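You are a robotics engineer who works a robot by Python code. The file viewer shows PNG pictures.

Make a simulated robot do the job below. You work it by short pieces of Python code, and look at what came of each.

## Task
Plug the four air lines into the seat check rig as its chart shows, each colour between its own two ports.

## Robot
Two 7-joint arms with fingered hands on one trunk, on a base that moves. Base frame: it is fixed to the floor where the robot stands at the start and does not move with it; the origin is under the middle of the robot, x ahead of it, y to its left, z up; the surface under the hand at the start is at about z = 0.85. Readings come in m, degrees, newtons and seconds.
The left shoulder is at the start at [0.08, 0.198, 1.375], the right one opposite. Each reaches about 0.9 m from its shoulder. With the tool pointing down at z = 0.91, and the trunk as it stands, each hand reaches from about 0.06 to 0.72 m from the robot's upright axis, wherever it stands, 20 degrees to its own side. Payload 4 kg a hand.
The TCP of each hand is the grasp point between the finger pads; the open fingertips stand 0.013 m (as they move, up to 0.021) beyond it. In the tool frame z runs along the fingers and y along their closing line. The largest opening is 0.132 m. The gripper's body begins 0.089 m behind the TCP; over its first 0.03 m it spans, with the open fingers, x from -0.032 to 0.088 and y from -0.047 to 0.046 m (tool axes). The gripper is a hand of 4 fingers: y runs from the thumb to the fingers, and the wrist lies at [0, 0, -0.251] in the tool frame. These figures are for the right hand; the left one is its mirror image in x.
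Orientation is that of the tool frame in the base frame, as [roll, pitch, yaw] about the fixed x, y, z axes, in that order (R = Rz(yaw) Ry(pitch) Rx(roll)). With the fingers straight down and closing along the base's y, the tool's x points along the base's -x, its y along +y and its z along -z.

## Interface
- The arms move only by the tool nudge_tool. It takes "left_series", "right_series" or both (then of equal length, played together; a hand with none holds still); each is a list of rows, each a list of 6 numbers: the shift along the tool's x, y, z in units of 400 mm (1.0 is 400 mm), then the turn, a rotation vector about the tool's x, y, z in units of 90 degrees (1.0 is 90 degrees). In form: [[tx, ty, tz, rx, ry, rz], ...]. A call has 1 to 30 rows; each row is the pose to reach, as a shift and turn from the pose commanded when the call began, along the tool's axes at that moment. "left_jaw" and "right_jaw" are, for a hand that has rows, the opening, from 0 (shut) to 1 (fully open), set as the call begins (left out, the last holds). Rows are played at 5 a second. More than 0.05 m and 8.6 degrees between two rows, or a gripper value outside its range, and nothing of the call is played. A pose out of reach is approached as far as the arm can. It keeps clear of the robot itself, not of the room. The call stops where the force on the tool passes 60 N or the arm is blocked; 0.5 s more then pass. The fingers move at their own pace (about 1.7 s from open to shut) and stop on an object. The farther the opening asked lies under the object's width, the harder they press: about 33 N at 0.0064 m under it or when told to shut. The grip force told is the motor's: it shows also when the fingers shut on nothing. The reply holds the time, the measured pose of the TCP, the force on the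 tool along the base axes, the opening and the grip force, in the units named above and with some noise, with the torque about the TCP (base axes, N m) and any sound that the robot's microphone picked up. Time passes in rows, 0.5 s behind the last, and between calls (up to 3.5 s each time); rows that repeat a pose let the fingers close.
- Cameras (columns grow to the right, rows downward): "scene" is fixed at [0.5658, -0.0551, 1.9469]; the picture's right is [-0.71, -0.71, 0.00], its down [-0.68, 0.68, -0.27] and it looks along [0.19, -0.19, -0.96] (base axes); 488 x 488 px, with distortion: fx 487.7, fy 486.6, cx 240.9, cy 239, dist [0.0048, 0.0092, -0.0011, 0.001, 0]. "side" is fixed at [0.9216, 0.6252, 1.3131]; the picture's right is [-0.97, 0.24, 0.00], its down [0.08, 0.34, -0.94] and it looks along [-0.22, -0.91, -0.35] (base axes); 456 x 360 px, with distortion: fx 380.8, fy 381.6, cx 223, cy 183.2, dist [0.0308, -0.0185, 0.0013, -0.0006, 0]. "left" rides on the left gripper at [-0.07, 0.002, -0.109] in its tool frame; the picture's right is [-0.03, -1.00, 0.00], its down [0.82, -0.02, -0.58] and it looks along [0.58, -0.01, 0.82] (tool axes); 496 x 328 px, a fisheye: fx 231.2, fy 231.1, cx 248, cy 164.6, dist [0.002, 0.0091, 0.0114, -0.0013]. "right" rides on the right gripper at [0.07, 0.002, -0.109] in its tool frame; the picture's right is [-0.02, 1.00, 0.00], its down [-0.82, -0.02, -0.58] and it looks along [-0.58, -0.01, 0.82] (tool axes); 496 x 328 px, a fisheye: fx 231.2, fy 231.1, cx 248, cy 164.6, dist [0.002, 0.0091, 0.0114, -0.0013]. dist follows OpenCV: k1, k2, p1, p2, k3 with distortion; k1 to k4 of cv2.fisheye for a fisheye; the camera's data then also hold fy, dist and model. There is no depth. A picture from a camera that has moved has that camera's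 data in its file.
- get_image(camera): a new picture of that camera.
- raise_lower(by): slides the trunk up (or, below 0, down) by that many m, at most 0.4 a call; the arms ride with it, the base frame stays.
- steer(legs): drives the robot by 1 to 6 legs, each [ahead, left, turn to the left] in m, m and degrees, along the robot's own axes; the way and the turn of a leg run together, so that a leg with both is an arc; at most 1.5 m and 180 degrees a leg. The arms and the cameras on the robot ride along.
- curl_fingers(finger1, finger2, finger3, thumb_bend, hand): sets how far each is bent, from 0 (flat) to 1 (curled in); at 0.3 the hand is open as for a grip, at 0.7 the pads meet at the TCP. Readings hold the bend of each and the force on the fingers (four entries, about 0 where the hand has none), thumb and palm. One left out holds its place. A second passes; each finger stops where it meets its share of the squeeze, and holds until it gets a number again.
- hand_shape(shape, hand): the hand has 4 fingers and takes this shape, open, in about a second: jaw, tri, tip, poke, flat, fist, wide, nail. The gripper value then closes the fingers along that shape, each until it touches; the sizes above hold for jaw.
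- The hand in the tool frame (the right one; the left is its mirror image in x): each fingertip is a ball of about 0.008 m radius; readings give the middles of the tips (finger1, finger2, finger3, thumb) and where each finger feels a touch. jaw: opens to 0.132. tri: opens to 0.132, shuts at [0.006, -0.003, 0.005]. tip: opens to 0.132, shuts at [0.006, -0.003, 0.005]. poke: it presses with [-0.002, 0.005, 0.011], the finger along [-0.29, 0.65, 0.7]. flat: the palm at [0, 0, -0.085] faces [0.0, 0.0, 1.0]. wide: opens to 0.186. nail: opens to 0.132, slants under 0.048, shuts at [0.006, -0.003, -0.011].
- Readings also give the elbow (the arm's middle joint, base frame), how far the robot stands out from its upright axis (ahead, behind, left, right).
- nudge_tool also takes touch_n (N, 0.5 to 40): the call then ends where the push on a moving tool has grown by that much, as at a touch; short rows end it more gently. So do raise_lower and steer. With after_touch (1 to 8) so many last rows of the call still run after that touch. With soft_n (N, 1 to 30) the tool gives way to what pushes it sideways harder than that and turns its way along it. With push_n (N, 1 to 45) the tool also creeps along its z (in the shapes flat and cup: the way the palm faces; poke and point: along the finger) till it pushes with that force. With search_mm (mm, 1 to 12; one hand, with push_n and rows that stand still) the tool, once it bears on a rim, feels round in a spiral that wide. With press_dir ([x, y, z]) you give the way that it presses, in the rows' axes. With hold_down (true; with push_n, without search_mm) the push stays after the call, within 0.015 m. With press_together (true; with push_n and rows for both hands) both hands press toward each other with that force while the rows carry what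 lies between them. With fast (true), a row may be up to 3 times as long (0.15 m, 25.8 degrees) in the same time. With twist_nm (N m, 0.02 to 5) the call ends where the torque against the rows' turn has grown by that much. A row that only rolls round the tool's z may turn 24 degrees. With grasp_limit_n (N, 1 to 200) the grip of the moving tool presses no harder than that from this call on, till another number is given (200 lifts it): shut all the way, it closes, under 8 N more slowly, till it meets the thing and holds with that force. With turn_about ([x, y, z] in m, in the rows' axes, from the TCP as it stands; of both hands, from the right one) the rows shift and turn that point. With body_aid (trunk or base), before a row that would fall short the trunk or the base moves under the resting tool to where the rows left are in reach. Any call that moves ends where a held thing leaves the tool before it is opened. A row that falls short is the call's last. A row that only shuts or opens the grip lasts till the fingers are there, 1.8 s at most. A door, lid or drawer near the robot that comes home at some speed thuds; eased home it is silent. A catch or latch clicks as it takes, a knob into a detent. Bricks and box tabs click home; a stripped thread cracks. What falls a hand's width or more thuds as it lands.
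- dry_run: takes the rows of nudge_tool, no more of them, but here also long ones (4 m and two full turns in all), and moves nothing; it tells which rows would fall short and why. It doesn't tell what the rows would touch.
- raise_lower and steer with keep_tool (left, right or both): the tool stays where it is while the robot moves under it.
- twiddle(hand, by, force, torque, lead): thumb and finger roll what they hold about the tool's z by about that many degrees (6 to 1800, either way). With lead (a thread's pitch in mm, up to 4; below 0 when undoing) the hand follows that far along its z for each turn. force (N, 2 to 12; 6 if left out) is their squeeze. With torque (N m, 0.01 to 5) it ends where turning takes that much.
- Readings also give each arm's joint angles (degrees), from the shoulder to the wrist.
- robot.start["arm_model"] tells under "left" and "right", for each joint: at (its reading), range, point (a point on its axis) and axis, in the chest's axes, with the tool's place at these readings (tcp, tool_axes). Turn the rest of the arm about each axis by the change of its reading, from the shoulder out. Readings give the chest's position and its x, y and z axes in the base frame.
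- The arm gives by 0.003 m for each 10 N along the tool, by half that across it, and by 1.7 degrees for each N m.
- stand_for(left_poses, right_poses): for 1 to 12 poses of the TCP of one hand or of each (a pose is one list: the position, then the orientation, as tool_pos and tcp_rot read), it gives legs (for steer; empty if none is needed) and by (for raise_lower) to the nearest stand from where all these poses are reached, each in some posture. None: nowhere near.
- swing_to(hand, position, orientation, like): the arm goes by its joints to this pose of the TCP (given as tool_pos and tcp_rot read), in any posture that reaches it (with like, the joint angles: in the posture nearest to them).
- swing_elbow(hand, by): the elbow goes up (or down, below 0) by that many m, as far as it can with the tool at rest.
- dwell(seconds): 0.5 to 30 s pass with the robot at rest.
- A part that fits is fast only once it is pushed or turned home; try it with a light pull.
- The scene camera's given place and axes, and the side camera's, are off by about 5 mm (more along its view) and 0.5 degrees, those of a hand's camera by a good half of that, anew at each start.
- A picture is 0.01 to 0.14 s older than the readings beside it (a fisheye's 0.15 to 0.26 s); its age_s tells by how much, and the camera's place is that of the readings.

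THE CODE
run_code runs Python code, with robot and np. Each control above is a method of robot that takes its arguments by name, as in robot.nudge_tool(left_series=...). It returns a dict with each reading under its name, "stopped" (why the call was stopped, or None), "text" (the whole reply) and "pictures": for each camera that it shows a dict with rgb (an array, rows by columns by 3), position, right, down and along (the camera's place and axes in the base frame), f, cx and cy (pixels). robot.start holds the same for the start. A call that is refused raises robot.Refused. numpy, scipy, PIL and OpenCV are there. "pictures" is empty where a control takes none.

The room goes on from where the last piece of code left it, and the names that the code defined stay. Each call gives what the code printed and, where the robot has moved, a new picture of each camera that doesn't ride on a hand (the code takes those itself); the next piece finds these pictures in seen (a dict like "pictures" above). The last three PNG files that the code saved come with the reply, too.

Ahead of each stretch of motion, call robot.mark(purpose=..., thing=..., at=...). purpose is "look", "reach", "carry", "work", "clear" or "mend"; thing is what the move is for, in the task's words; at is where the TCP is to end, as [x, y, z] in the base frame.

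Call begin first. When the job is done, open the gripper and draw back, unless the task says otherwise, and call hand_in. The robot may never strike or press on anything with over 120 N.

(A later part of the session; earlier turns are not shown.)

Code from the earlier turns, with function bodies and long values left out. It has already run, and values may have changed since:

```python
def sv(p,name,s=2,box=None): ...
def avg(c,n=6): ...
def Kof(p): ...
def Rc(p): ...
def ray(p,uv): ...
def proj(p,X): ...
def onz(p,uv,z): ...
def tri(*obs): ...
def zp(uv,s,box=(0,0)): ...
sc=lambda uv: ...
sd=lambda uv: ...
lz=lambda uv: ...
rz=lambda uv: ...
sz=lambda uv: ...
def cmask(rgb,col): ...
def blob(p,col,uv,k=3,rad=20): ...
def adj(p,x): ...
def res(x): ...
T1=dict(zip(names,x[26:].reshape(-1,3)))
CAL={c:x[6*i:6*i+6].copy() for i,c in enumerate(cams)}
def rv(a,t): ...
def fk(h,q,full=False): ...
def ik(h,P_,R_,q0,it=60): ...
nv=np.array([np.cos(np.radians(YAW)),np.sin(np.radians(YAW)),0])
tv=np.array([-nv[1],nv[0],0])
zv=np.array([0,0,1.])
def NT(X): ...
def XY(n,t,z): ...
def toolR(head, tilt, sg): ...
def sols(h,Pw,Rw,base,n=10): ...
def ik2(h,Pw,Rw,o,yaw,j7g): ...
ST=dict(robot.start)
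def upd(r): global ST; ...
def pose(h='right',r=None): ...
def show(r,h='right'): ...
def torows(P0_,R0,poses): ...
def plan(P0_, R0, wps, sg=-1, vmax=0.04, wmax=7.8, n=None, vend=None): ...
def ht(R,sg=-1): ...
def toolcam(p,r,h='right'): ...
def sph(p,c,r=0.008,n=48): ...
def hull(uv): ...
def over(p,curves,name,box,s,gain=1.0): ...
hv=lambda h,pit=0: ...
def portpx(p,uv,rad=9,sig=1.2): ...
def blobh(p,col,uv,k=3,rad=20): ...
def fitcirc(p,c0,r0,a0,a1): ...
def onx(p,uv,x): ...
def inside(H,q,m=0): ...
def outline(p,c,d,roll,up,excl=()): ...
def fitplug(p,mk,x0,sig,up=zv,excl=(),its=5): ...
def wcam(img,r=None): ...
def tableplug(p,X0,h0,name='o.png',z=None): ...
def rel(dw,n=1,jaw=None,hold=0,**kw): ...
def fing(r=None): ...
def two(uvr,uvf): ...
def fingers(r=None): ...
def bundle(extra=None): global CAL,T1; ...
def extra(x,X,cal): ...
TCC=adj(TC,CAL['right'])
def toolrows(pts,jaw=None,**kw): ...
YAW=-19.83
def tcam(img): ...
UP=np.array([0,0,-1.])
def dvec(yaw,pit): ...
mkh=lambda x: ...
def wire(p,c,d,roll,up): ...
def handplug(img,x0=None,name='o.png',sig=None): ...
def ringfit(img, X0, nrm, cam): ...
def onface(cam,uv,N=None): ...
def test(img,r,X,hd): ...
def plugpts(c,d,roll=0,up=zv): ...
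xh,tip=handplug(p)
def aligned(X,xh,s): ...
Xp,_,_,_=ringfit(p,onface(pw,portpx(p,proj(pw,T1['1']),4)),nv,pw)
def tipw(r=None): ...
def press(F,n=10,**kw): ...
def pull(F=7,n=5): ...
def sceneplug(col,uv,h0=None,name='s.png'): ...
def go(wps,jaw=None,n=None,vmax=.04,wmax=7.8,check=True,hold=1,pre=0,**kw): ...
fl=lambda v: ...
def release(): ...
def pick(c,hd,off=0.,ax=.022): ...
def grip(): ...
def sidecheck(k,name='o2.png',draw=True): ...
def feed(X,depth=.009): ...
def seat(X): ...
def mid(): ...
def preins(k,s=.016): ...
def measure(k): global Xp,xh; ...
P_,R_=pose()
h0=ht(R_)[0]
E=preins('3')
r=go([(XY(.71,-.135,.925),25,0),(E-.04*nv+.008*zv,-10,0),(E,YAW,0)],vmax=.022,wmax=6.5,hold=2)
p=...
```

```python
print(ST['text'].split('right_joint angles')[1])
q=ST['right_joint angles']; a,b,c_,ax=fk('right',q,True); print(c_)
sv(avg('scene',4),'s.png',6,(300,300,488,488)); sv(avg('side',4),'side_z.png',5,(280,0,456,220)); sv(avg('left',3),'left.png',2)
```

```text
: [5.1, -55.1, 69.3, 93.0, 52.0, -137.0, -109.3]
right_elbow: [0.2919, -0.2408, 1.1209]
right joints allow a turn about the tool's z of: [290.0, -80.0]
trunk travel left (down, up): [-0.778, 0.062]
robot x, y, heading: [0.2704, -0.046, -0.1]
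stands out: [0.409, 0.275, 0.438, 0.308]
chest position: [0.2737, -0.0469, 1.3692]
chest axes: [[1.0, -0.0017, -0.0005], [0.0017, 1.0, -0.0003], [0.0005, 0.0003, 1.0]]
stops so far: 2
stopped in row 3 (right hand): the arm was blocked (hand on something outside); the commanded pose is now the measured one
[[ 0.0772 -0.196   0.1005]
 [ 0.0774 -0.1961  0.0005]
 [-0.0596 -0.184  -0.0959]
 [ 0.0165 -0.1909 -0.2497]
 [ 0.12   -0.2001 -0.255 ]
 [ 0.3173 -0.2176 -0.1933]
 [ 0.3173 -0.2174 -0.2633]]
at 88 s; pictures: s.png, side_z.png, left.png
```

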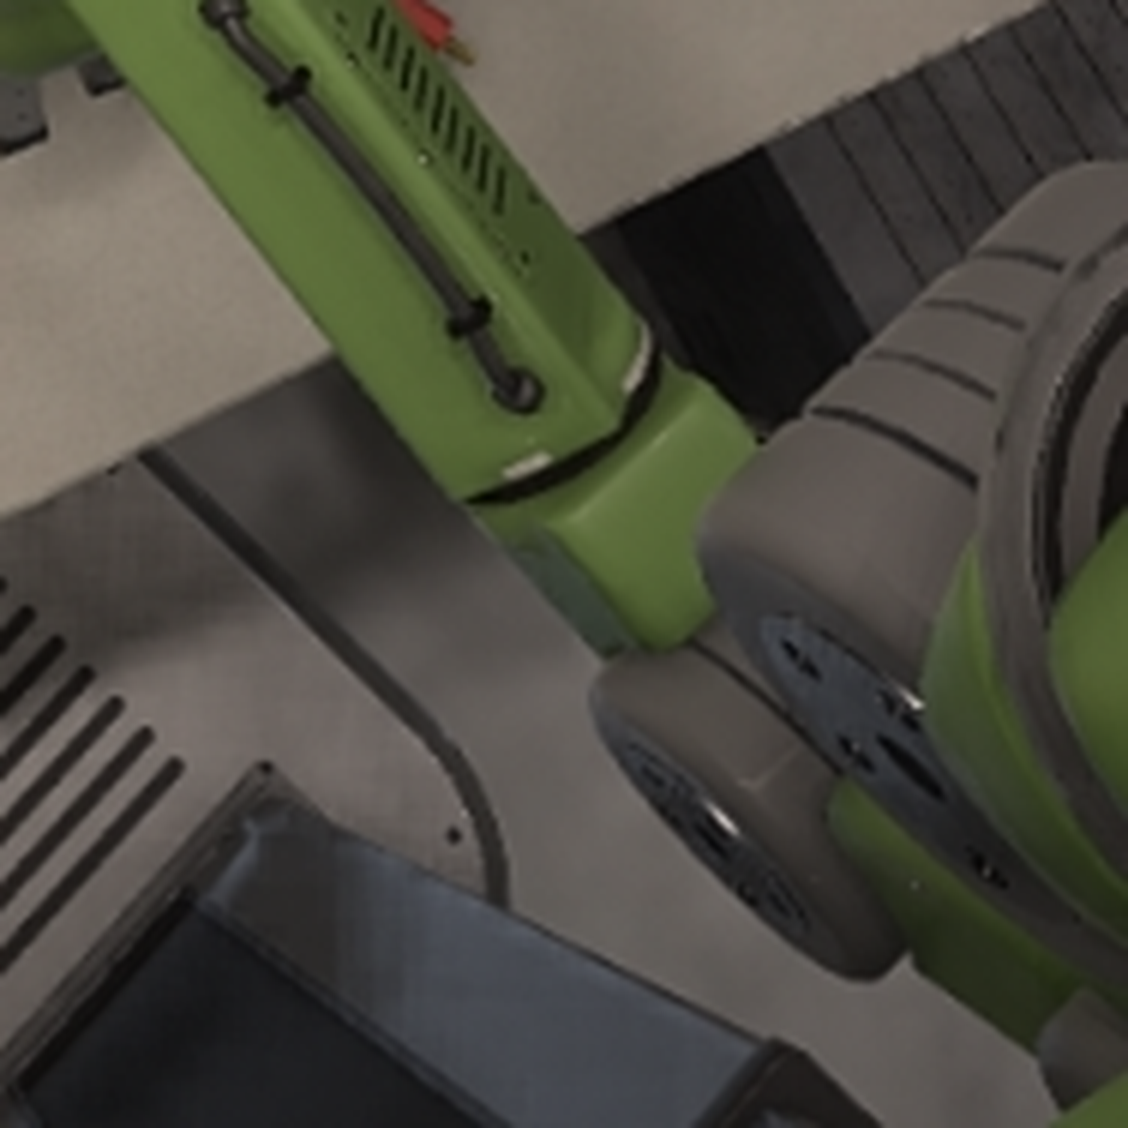

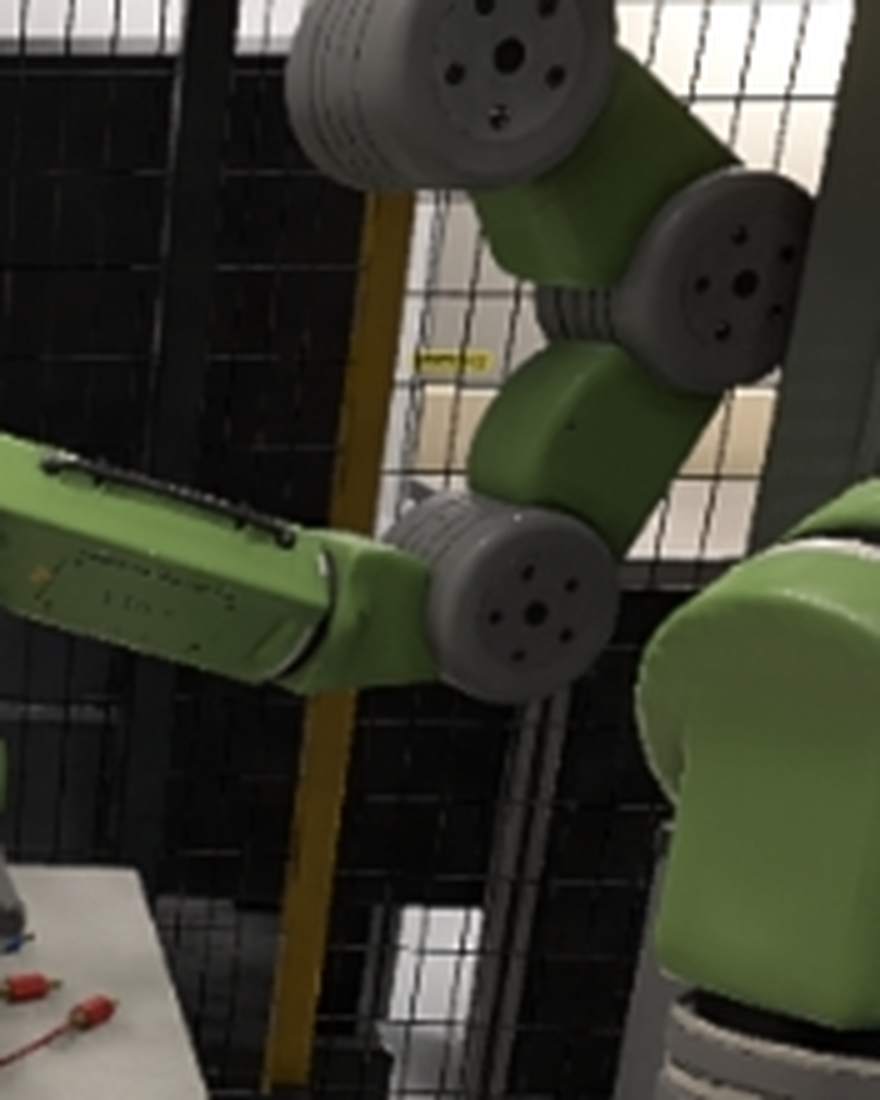

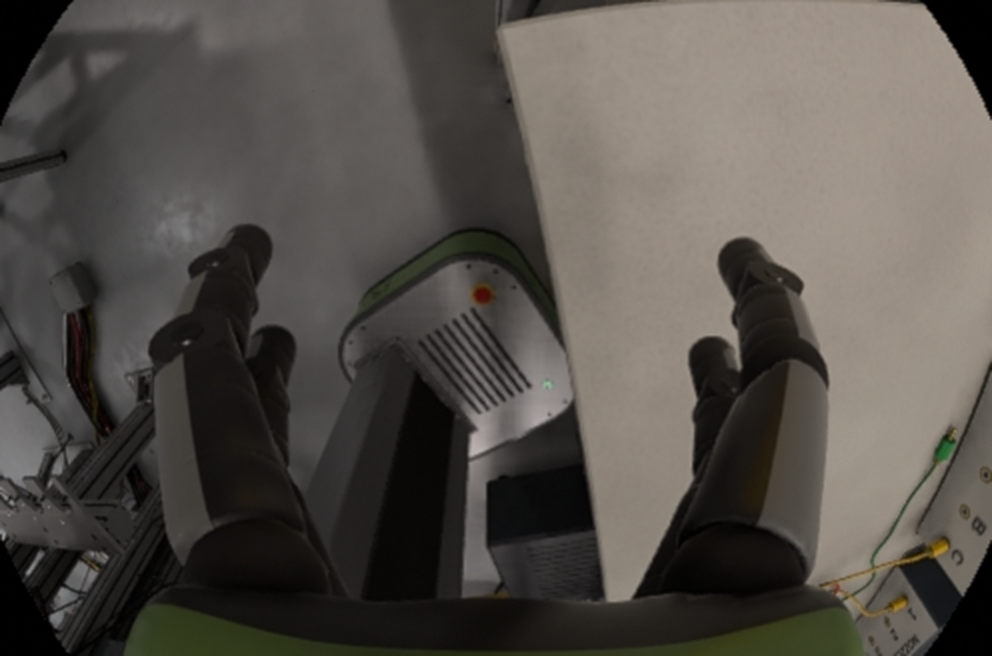

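```python
P_,R_=pose(); h0=ht(R_)[0]; E=preins('3')
robot.mark(purpose='carry',thing='green air line to nozzle port 3',at=fl(E))
r=go([(P_+np.array([.06,.002,-.004]),h0-22,0),(XY(.76,-.11,.915),10,0),(E-.03*nv+.008*zv+.01*tv,-14,0),(E,YAW,0)],vmax=.024,wmax=7,hold=2); fing()
if not r['stopped']: p=measure('3')
```

```text
19 rows t 92.5 stopped None | NT [ 0.8367 -0.2166  0.8897] rot [179.8, 0.2, 160.2] F(NTz) [0.3 0.7 0.1] gap 0.002 grip 32.6 q [34.0, -9.6, 61.8, 47.8, 43.5, -123.9, -61.1]
   {"right joints allow a turn about the tool's z of": [240.0, -120.0], 'stops so far': 2}
{'torque': [-0.02, -0.01, 0.03], 'finger_gap': 0.002, 'bend': [0.78, 0.73, 0.73, 0.85], 'finger forces': [0.0, 30.7, 30.8, 0.1, 0.0, 0.0], 'fingertips': [[0.0174, 0.0023, -0.0117], [-0.0177, 0.0123, -0.0121], [-0.0181, -0.0117, -0.0123], [0.0191, -0.0067, -0.0107]], 'touch': [None, [-0.0191, 0.0067, -0.0075], [-0.0182, -0.0079, -0.0076], None]}
in hand [-0.0235 -0.     -0.0054  0.0852  1.2378  0.4682] 62 0.27 touch mid [-0.0186 -0.0006 -0.0075]
port 3 [ 0.8985 -0.2158  0.8966] by ring size [ 0.8981 -0.2158  0.897 ] R 0.009 46 0.11 tip [ 0.8855 -0.2165  0.8958]
at 93 s; pictures: scene, side, o.png, right.png, o2.png
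```

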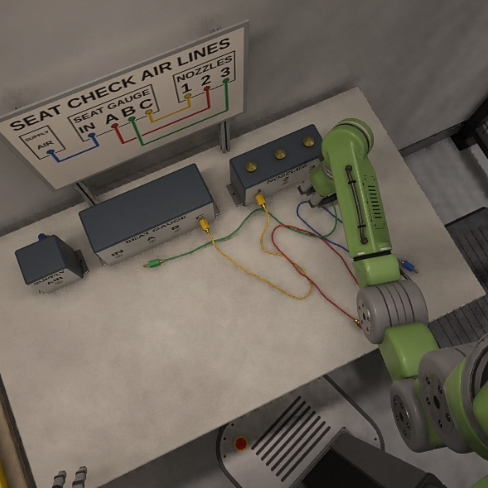

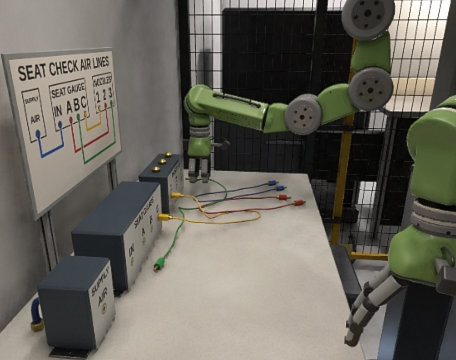

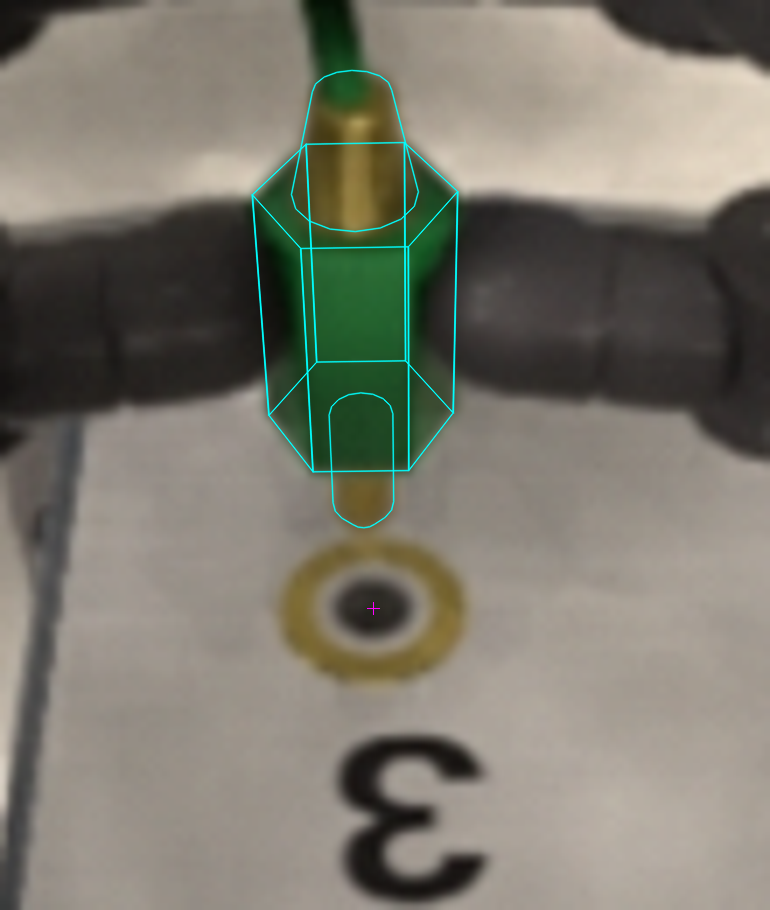

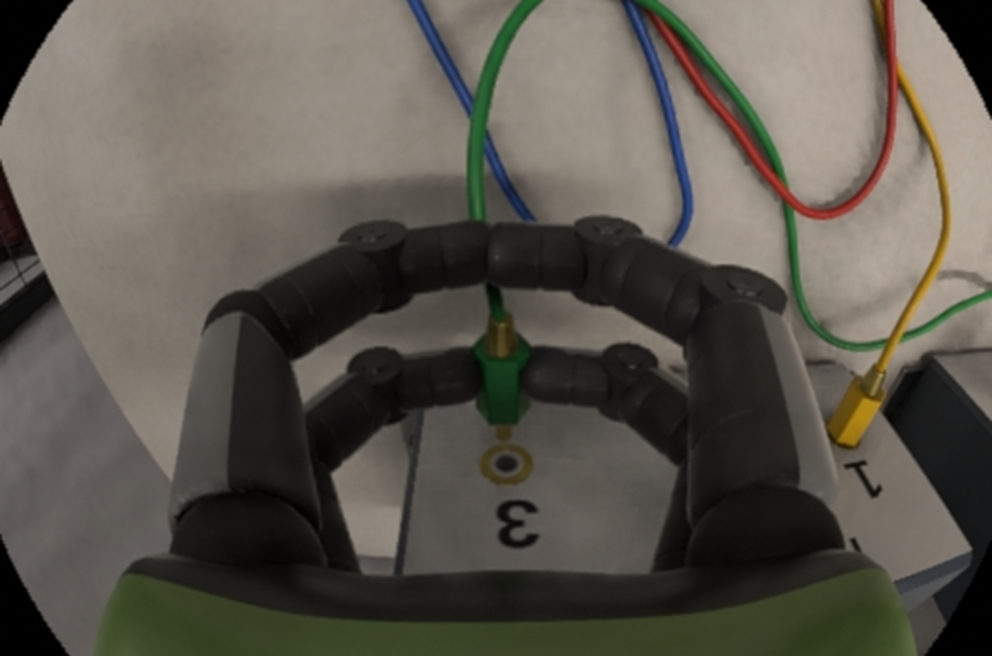

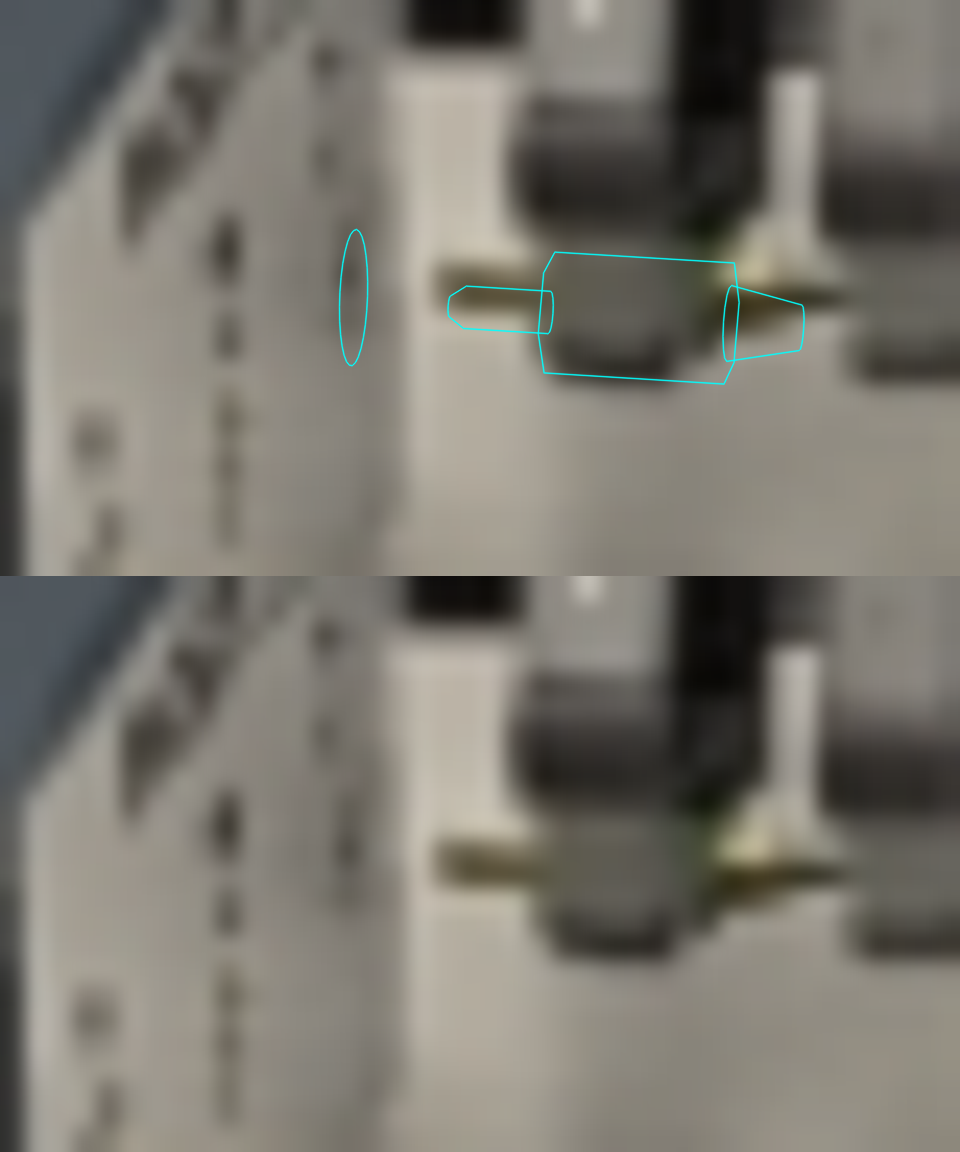

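```python
THING='green air line into nozzle port 3'
xh[4]=.5; xh[2]-=.0003
X=Xp+.0003*zv
d=feed(X)
if d>.0025: ok=seat(X)
else: p=avg('right',3); over(p,[],'o2.png',(195,145,315,285),7,2.)
```

```text
t 95.0 stopped stopped in row 9 (right hand): the force on the tool changed by as much as was asked; the commanded pose now lies on the row's line, as far along as the tool got | NT [ 0.8553 -0.2145  0.8926] rot [180.0, -0.1, 159.8] F(NTz) [3.4 0.3 0.7] gap 0.0016 grip 33.0 q [33.2, -4.5, 59.6, 44.1, 42.8, -123.4, -60.2]
   {"right joints allow a turn about the tool's z of": [240.0, -120.0], 'stops so far': 2, 'stopped in row 9 (right hand)': "the force on the tool changed by as much as was asked; the commanded pose now lies on the row's line, as far along as the tool got"}
tip [ 0.9042 -0.2147  0.8984] depth 0.0059
t 96.8 stopped None | NT [ 0.8631 -0.2151  0.8919] rot [-179.8, -0.6, 160.0] F(NTz) [-23.2   3.9   3. ] gap 0.0016 grip 33.2 q [32.7, -0.2, 56.9, 41.3, 41.9, -122.3, -60.7]
   {"right joints allow a turn about the tool's z of": [240.0, -120.0], 'heard': 'snap', 'stops so far': 2}
tip [ 0.912  -0.2151  0.8973]
snap True depth 0.0137
{'torque': [-0.13, -0.29, -0.01], 'finger_gap': 0.0016, 'bend': [0.77, 0.73, 0.73, 0.85], 'finger forces': [0.1, 35.1, 32.1, 0.0, 0.0, 0.0], 'fingertips': [[0.0181, 0.0019, -0.0127], [-0.0177, 0.0123, -0.0121], [-0.018, -0.0119, -0.0125], [0.0167, -0.0074, -0.0108]], 'touch': [None, [-0.0183, 0.0075, -0.0066], [-0.0172, -0.0067, -0.0062], None]}
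t 98.1 stopped None | NT [ 0.8614 -0.2144  0.8917] rot [-180.0, -0.4, 159.9] F(NTz) [ 9.1  1.5 -0.4] gap 0.0015 grip 33.3 q [33.1, -3.3, 59.3, 43.0, 42.8, -123.2, -60.2]
   {"right joints allow a turn about the tool's z of": [240.0, -120.0], 'stops so far': 2}
tip [ 0.9103 -0.2145  0.8973]
depth after pull 0.012
at 98 s; pictures: scene, side, o2.png
```

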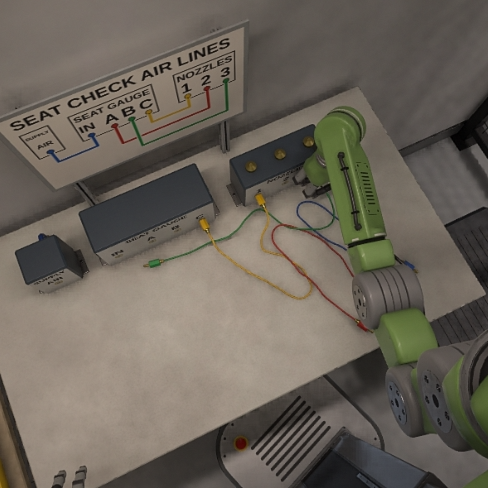

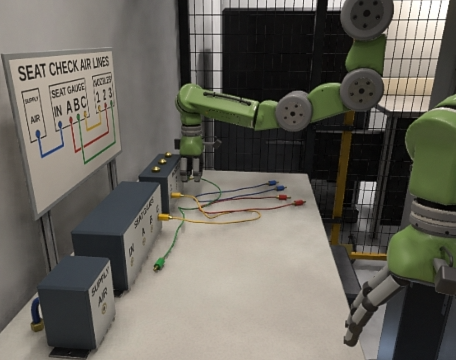

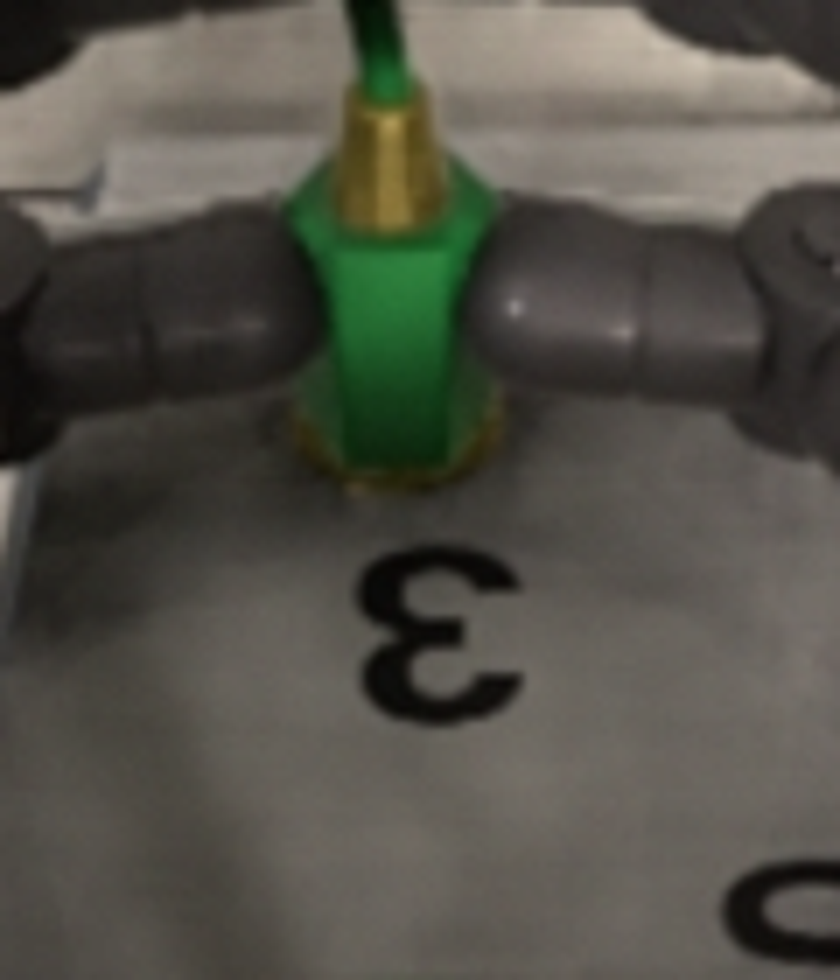

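```python
THING='green air line at nozzle port 3'
r=release()
P_,R_=pose(); h0,t0=ht(R_); U=XY(.815,-.205,.94)
robot.mark(purpose='clear',thing=THING,at=fl(U))
assert r['right_finger_gap']>.02
r=go([(P_+.03*zv-.008*nv,h0,t0),(U,YAW,0)],vmax=.03,hold=0)
robot.mark(purpose='reach',thing='green air line, second plug',at=fl(U+.2*tv))
r=upd(robot.steer(legs=[[float(.2*tv[0]),float(.2*tv[1]),0]])); show(r); print(r['robot x, y, heading'],r['chest position'])
cg,hg=sceneplug('g',(152,263)); sv(avg('scene',4),'s2.png',5,(120,180,430,400)); sv(avg('right',3),'right.png',2)
```

```text
t 100.7 stopped None | NT [ 0.8635 -0.2112  0.8933] rot [-180.0, -0.4, 159.9] F(NTz) [ 3.7  4.8 -0.1] gap 0.0273 grip 0.1 q [32.7, -2.5, 59.0, 42.5, 42.7, -123.1, -60.0]
   {"right joints allow a turn about the tool's z of": [240.0, -120.0], 'stops so far': 2}
5 rows t 102.2 stopped None | NT [ 0.8095 -0.2086  0.9385] rot [-179.8, -0.1, 160.5] F(NTz) [-0.1 -0.  -0.2] gap 0.0272 grip 0.0 q [33.8, -19.8, 75.4, 50.4, 49.9, -134.5, -54.3]
   {"right joints allow a turn about the tool's z of": [230.0, -140.0], 'stops so far': 2}
t 104.4 stopped None | NT [ 0.8083 -0.0071  0.94  ] rot [-179.9, -0.2, 160.6] F(NTz) [-0.1 -0.   0.9] gap 0.0272 grip 0.0 q [33.8, -19.7, 75.4, 50.2, 49.9, -134.6, -54.2]
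   {'stops so far': 2}
[0.3423, 0.1385, 0.0] [0.3424, 0.1417, 1.3651]
scene plug [0.8615 0.204  0.857 ] head 63
at 104 s; pictures: scene, side, s.png, s2.png, right.png
```

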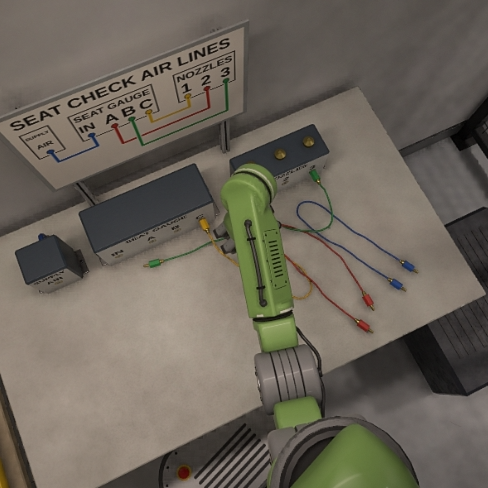

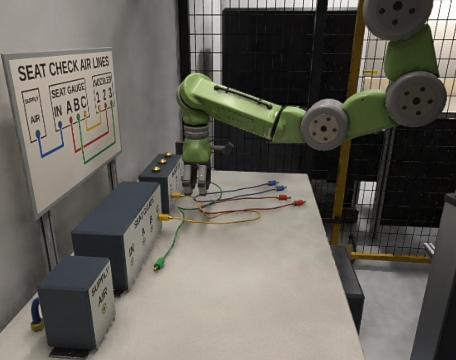

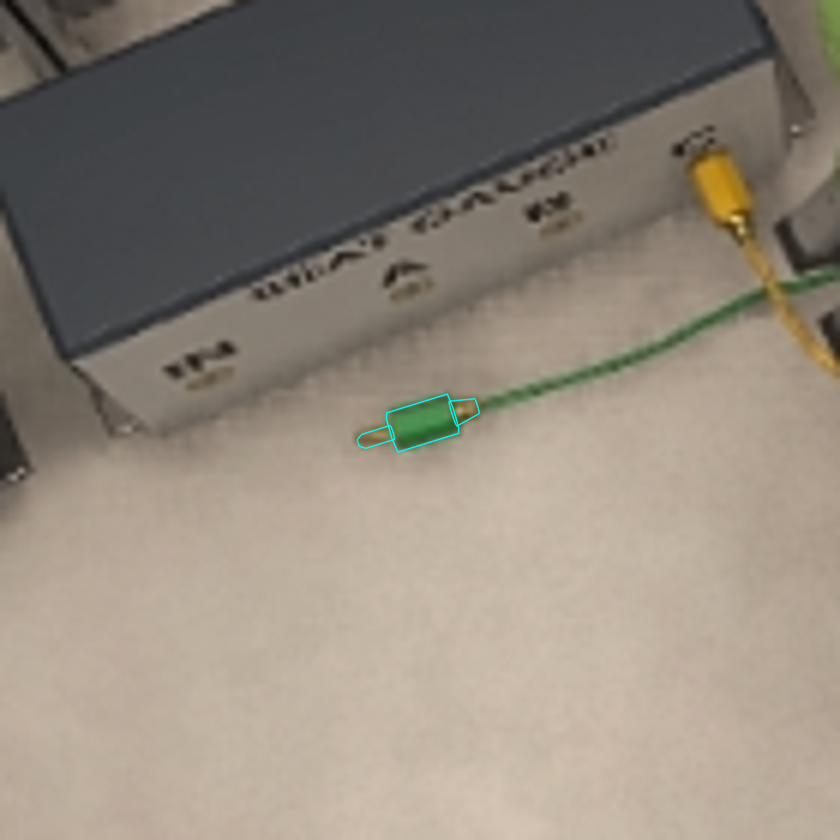

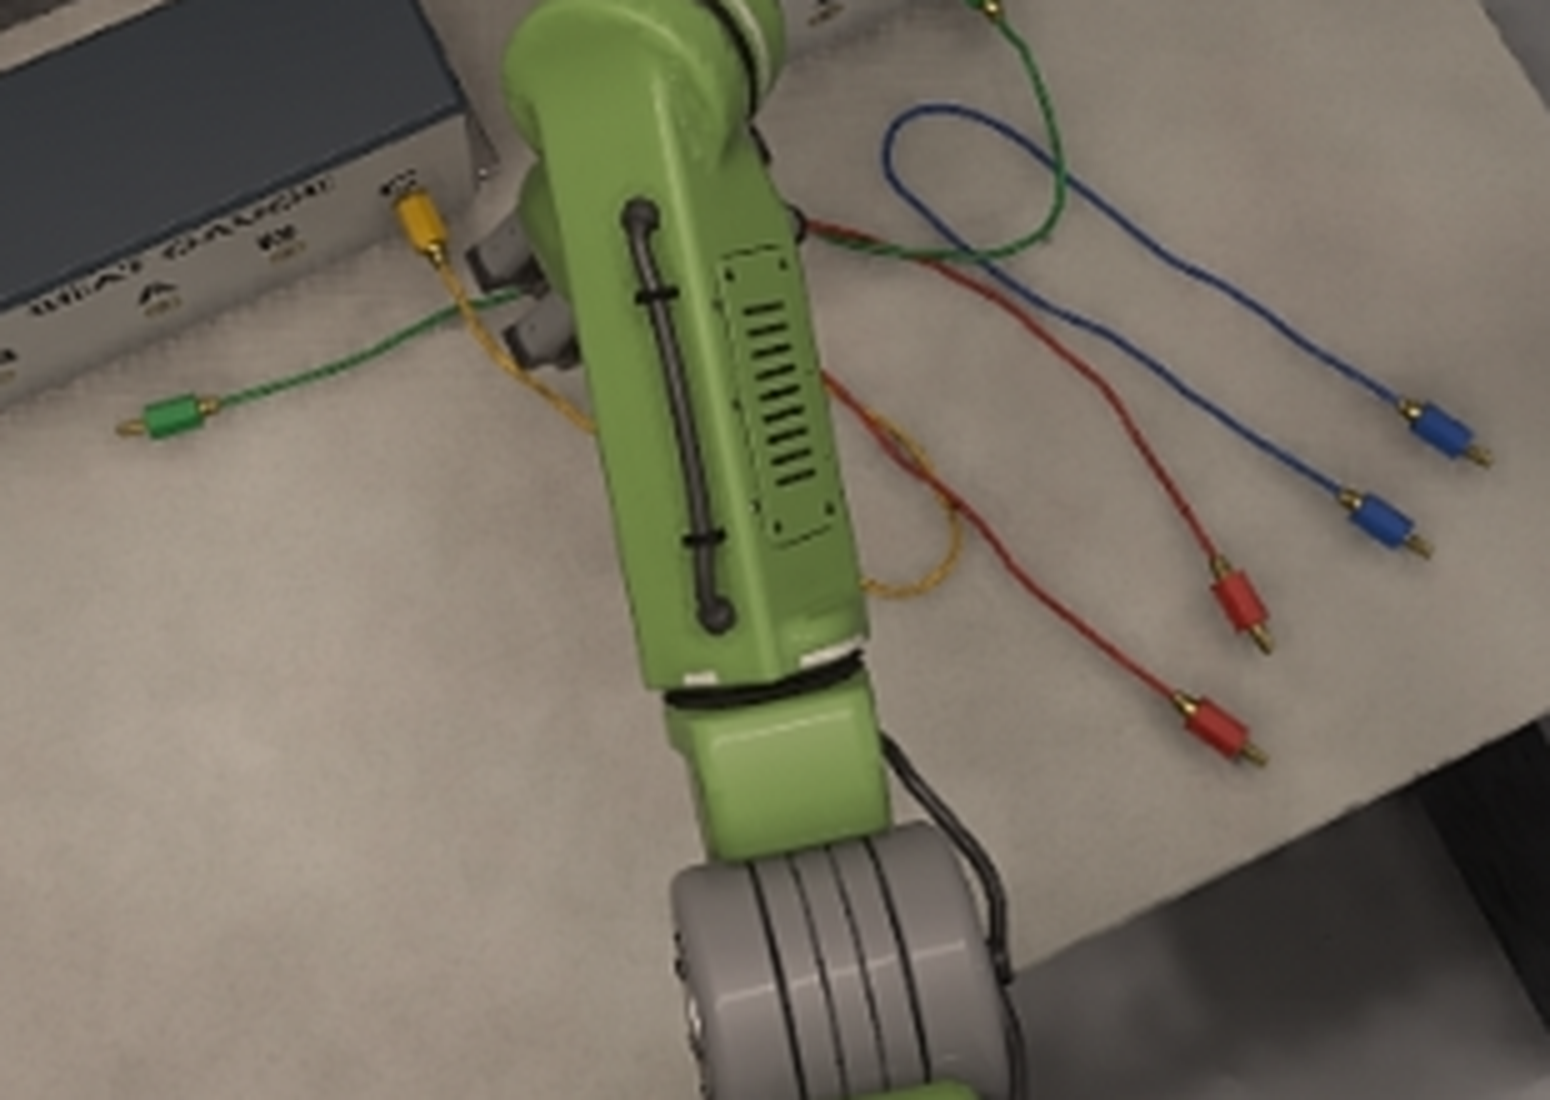

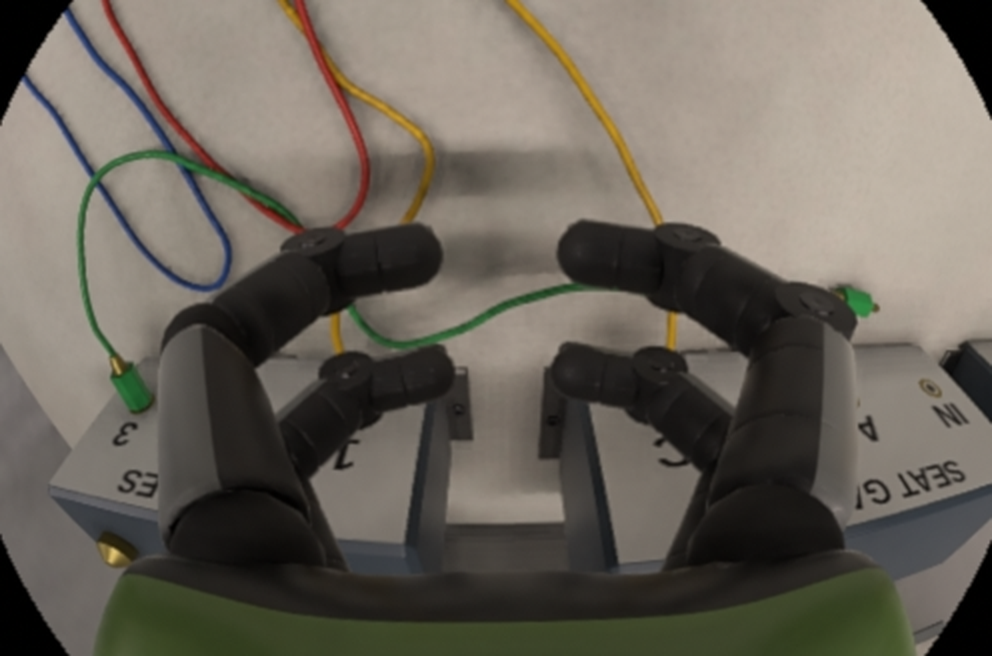

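```python
s_=avg('side',8); Dc=adj(s_,CAL['side']); P_,R_=pose()
cur=[proj(Dc,P_+np.array([[x,y,z] for x,z in [(-.035,-.085),(-.035,-.138),(.035,-.138),(.035,-.085)]])@R_.T) for y in (0,)]+[proj(Dc,P_+R_@np.array([-.018,.021,-.011]))]
over(s_,cur,'o2.png',(160,110,250,205),11,1.4)
sc_=avg('scene',6); sv(sc_,'s.png',8,(200,150,300,270))
```

```text
at 104 s; pictures: o2.png, s.png
```

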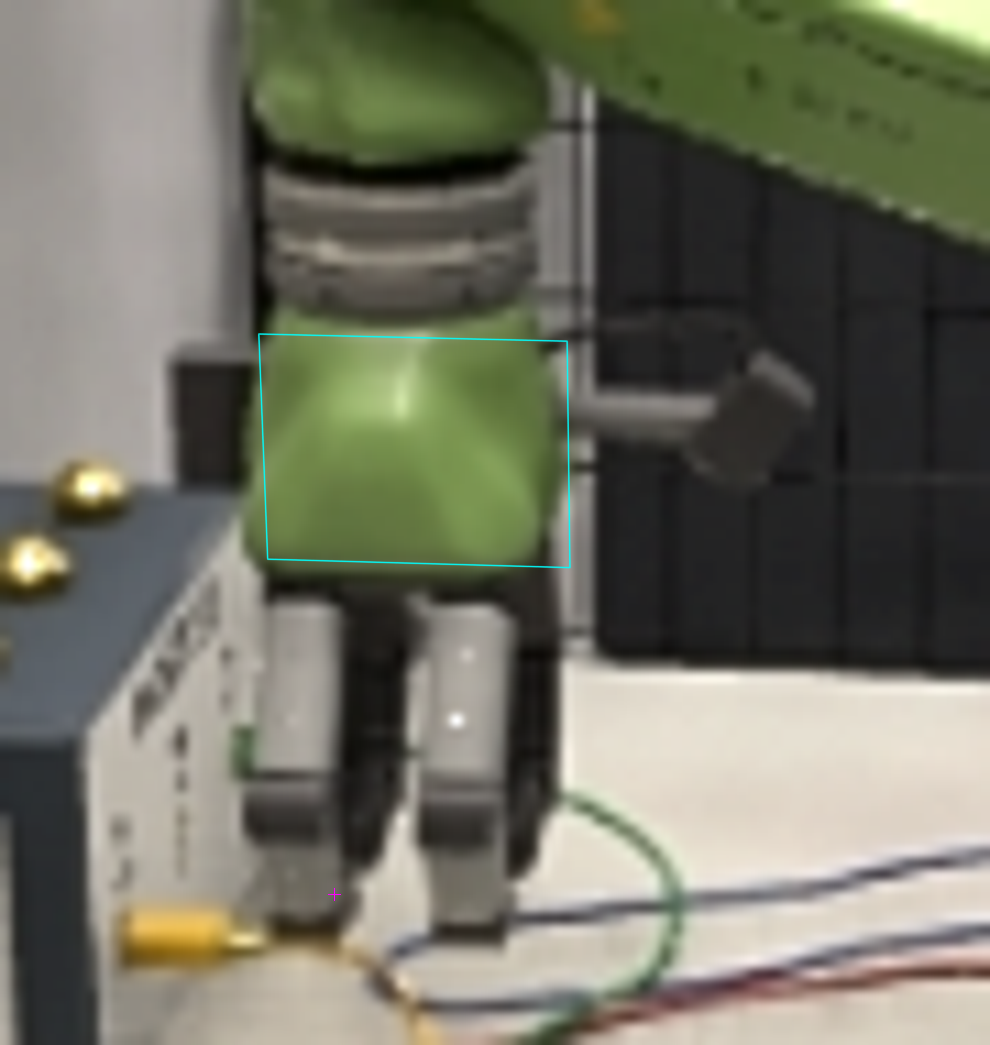

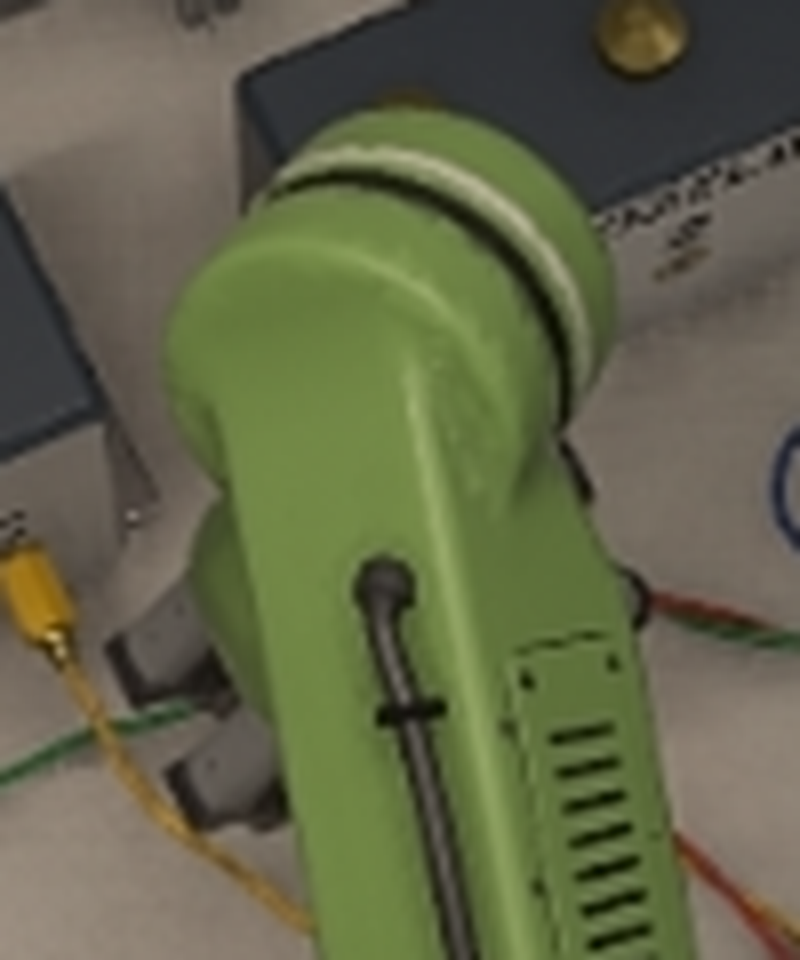

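```python
robot.mark(purpose='mend',thing='green air line, second plug: draw it away from the gauge box',at=fl(XY(.865,.204,.90)))
r=upd(robot.curl_fingers(finger2=.68,finger3=.68,hand='right')); fing()
tp=np.array(r['right_fingertips']); B_=tp[1:3].mean(0); print(B_)
TILT=18; Rk=toolR(YAW-3,TILT,-1)
low=[(Rk@t)[2] for t in tp]; print('tip heights',np.array(low))
```

```text
{'torque': [-0.01, 0.01, 0.0], 'finger_gap': 0.0272, 'bend': [0.67, 0.71, 0.71, 0.5], 'finger forces': [0.0, 0.1, 0.1, 0.0, 0.0, 0.0], 'fingertips': [[0.0177, 0.0211, -0.0105], [-0.0182, 0.008, 0.0023], [-0.0183, -0.008, 0.0019], [0.0192, -0.0216, -0.0107]], 'touch': [None, [-0.0197, 0.0076, -0.0072], [-0.0188, -0.0069, -0.0067], None]}
[-0.0183  0.      0.0021]
tip heights [0.0045 0.0034 0.0038 0.0042]
at 106 s; pictures: scene, side
```

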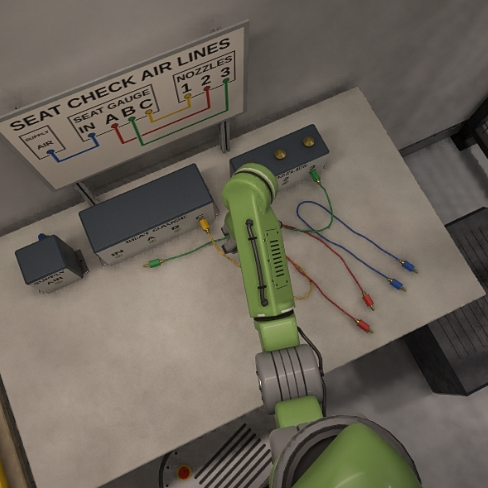

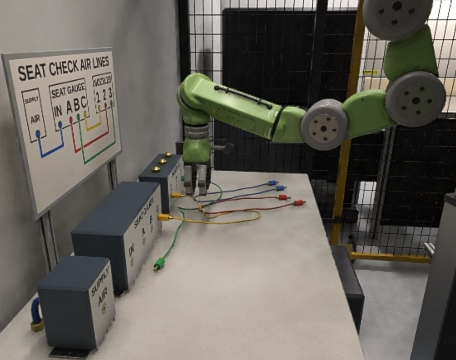

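```python
TILT=15; Rk=toolR(YAW,TILT,-1)
bp=lambda n,t,z: XY(n,t,z)-Rk@B_
r=go([(bp(.85,.13,.935),YAW,12),(bp(.876,.202,.90),YAW,TILT),(bp(.879,.204,.885),YAW,TILT)],vmax=.035,hold=2)
p=avg('right',3); pw=wcam(p); 
def fingers(r=None):
    r=r or ST; E=[]
    for t in r['right_fingertips']:
        t=np.array(t); E.append(hull(np.vstack([sph(TCC,t,.0085),sph(TCC,t+np.array([0,np.sign(t[1])*.02,-.007]),.01)])))
    return E
cg,hg=tableplug(pw,cg,hg,z=.857); sv(p,'right.png',2.5); sv(avg('side',4),'side_z.png',7,(110,150,240,290))
P_,R_=pose(); print('balls',NT(P_+R_@B_))
```

```text
12 rows t 108.5 stopped None | NT [0.8608 0.2037 0.8817] rot [-179.7, 14.9, 159.9] F(NTz) [ 0.1  0.3 -1.3] gap 0.0272 grip 0.1 q [3.0, -18.2, 62.4, 55.1, 27.5, -102.8, -40.9]
   {"right joints allow a turn about the tool's z of": [220.0, -130.0], 'stops so far': 2}
plug [0.8621 0.2019 0.857 ] head 61.9 sd [0.0001 0.0001 0.2699] 99 0.43
balls [0.879  0.2036 0.8844]
at 109 s; pictures: scene, side, o.png, right.png, side_z.png
```

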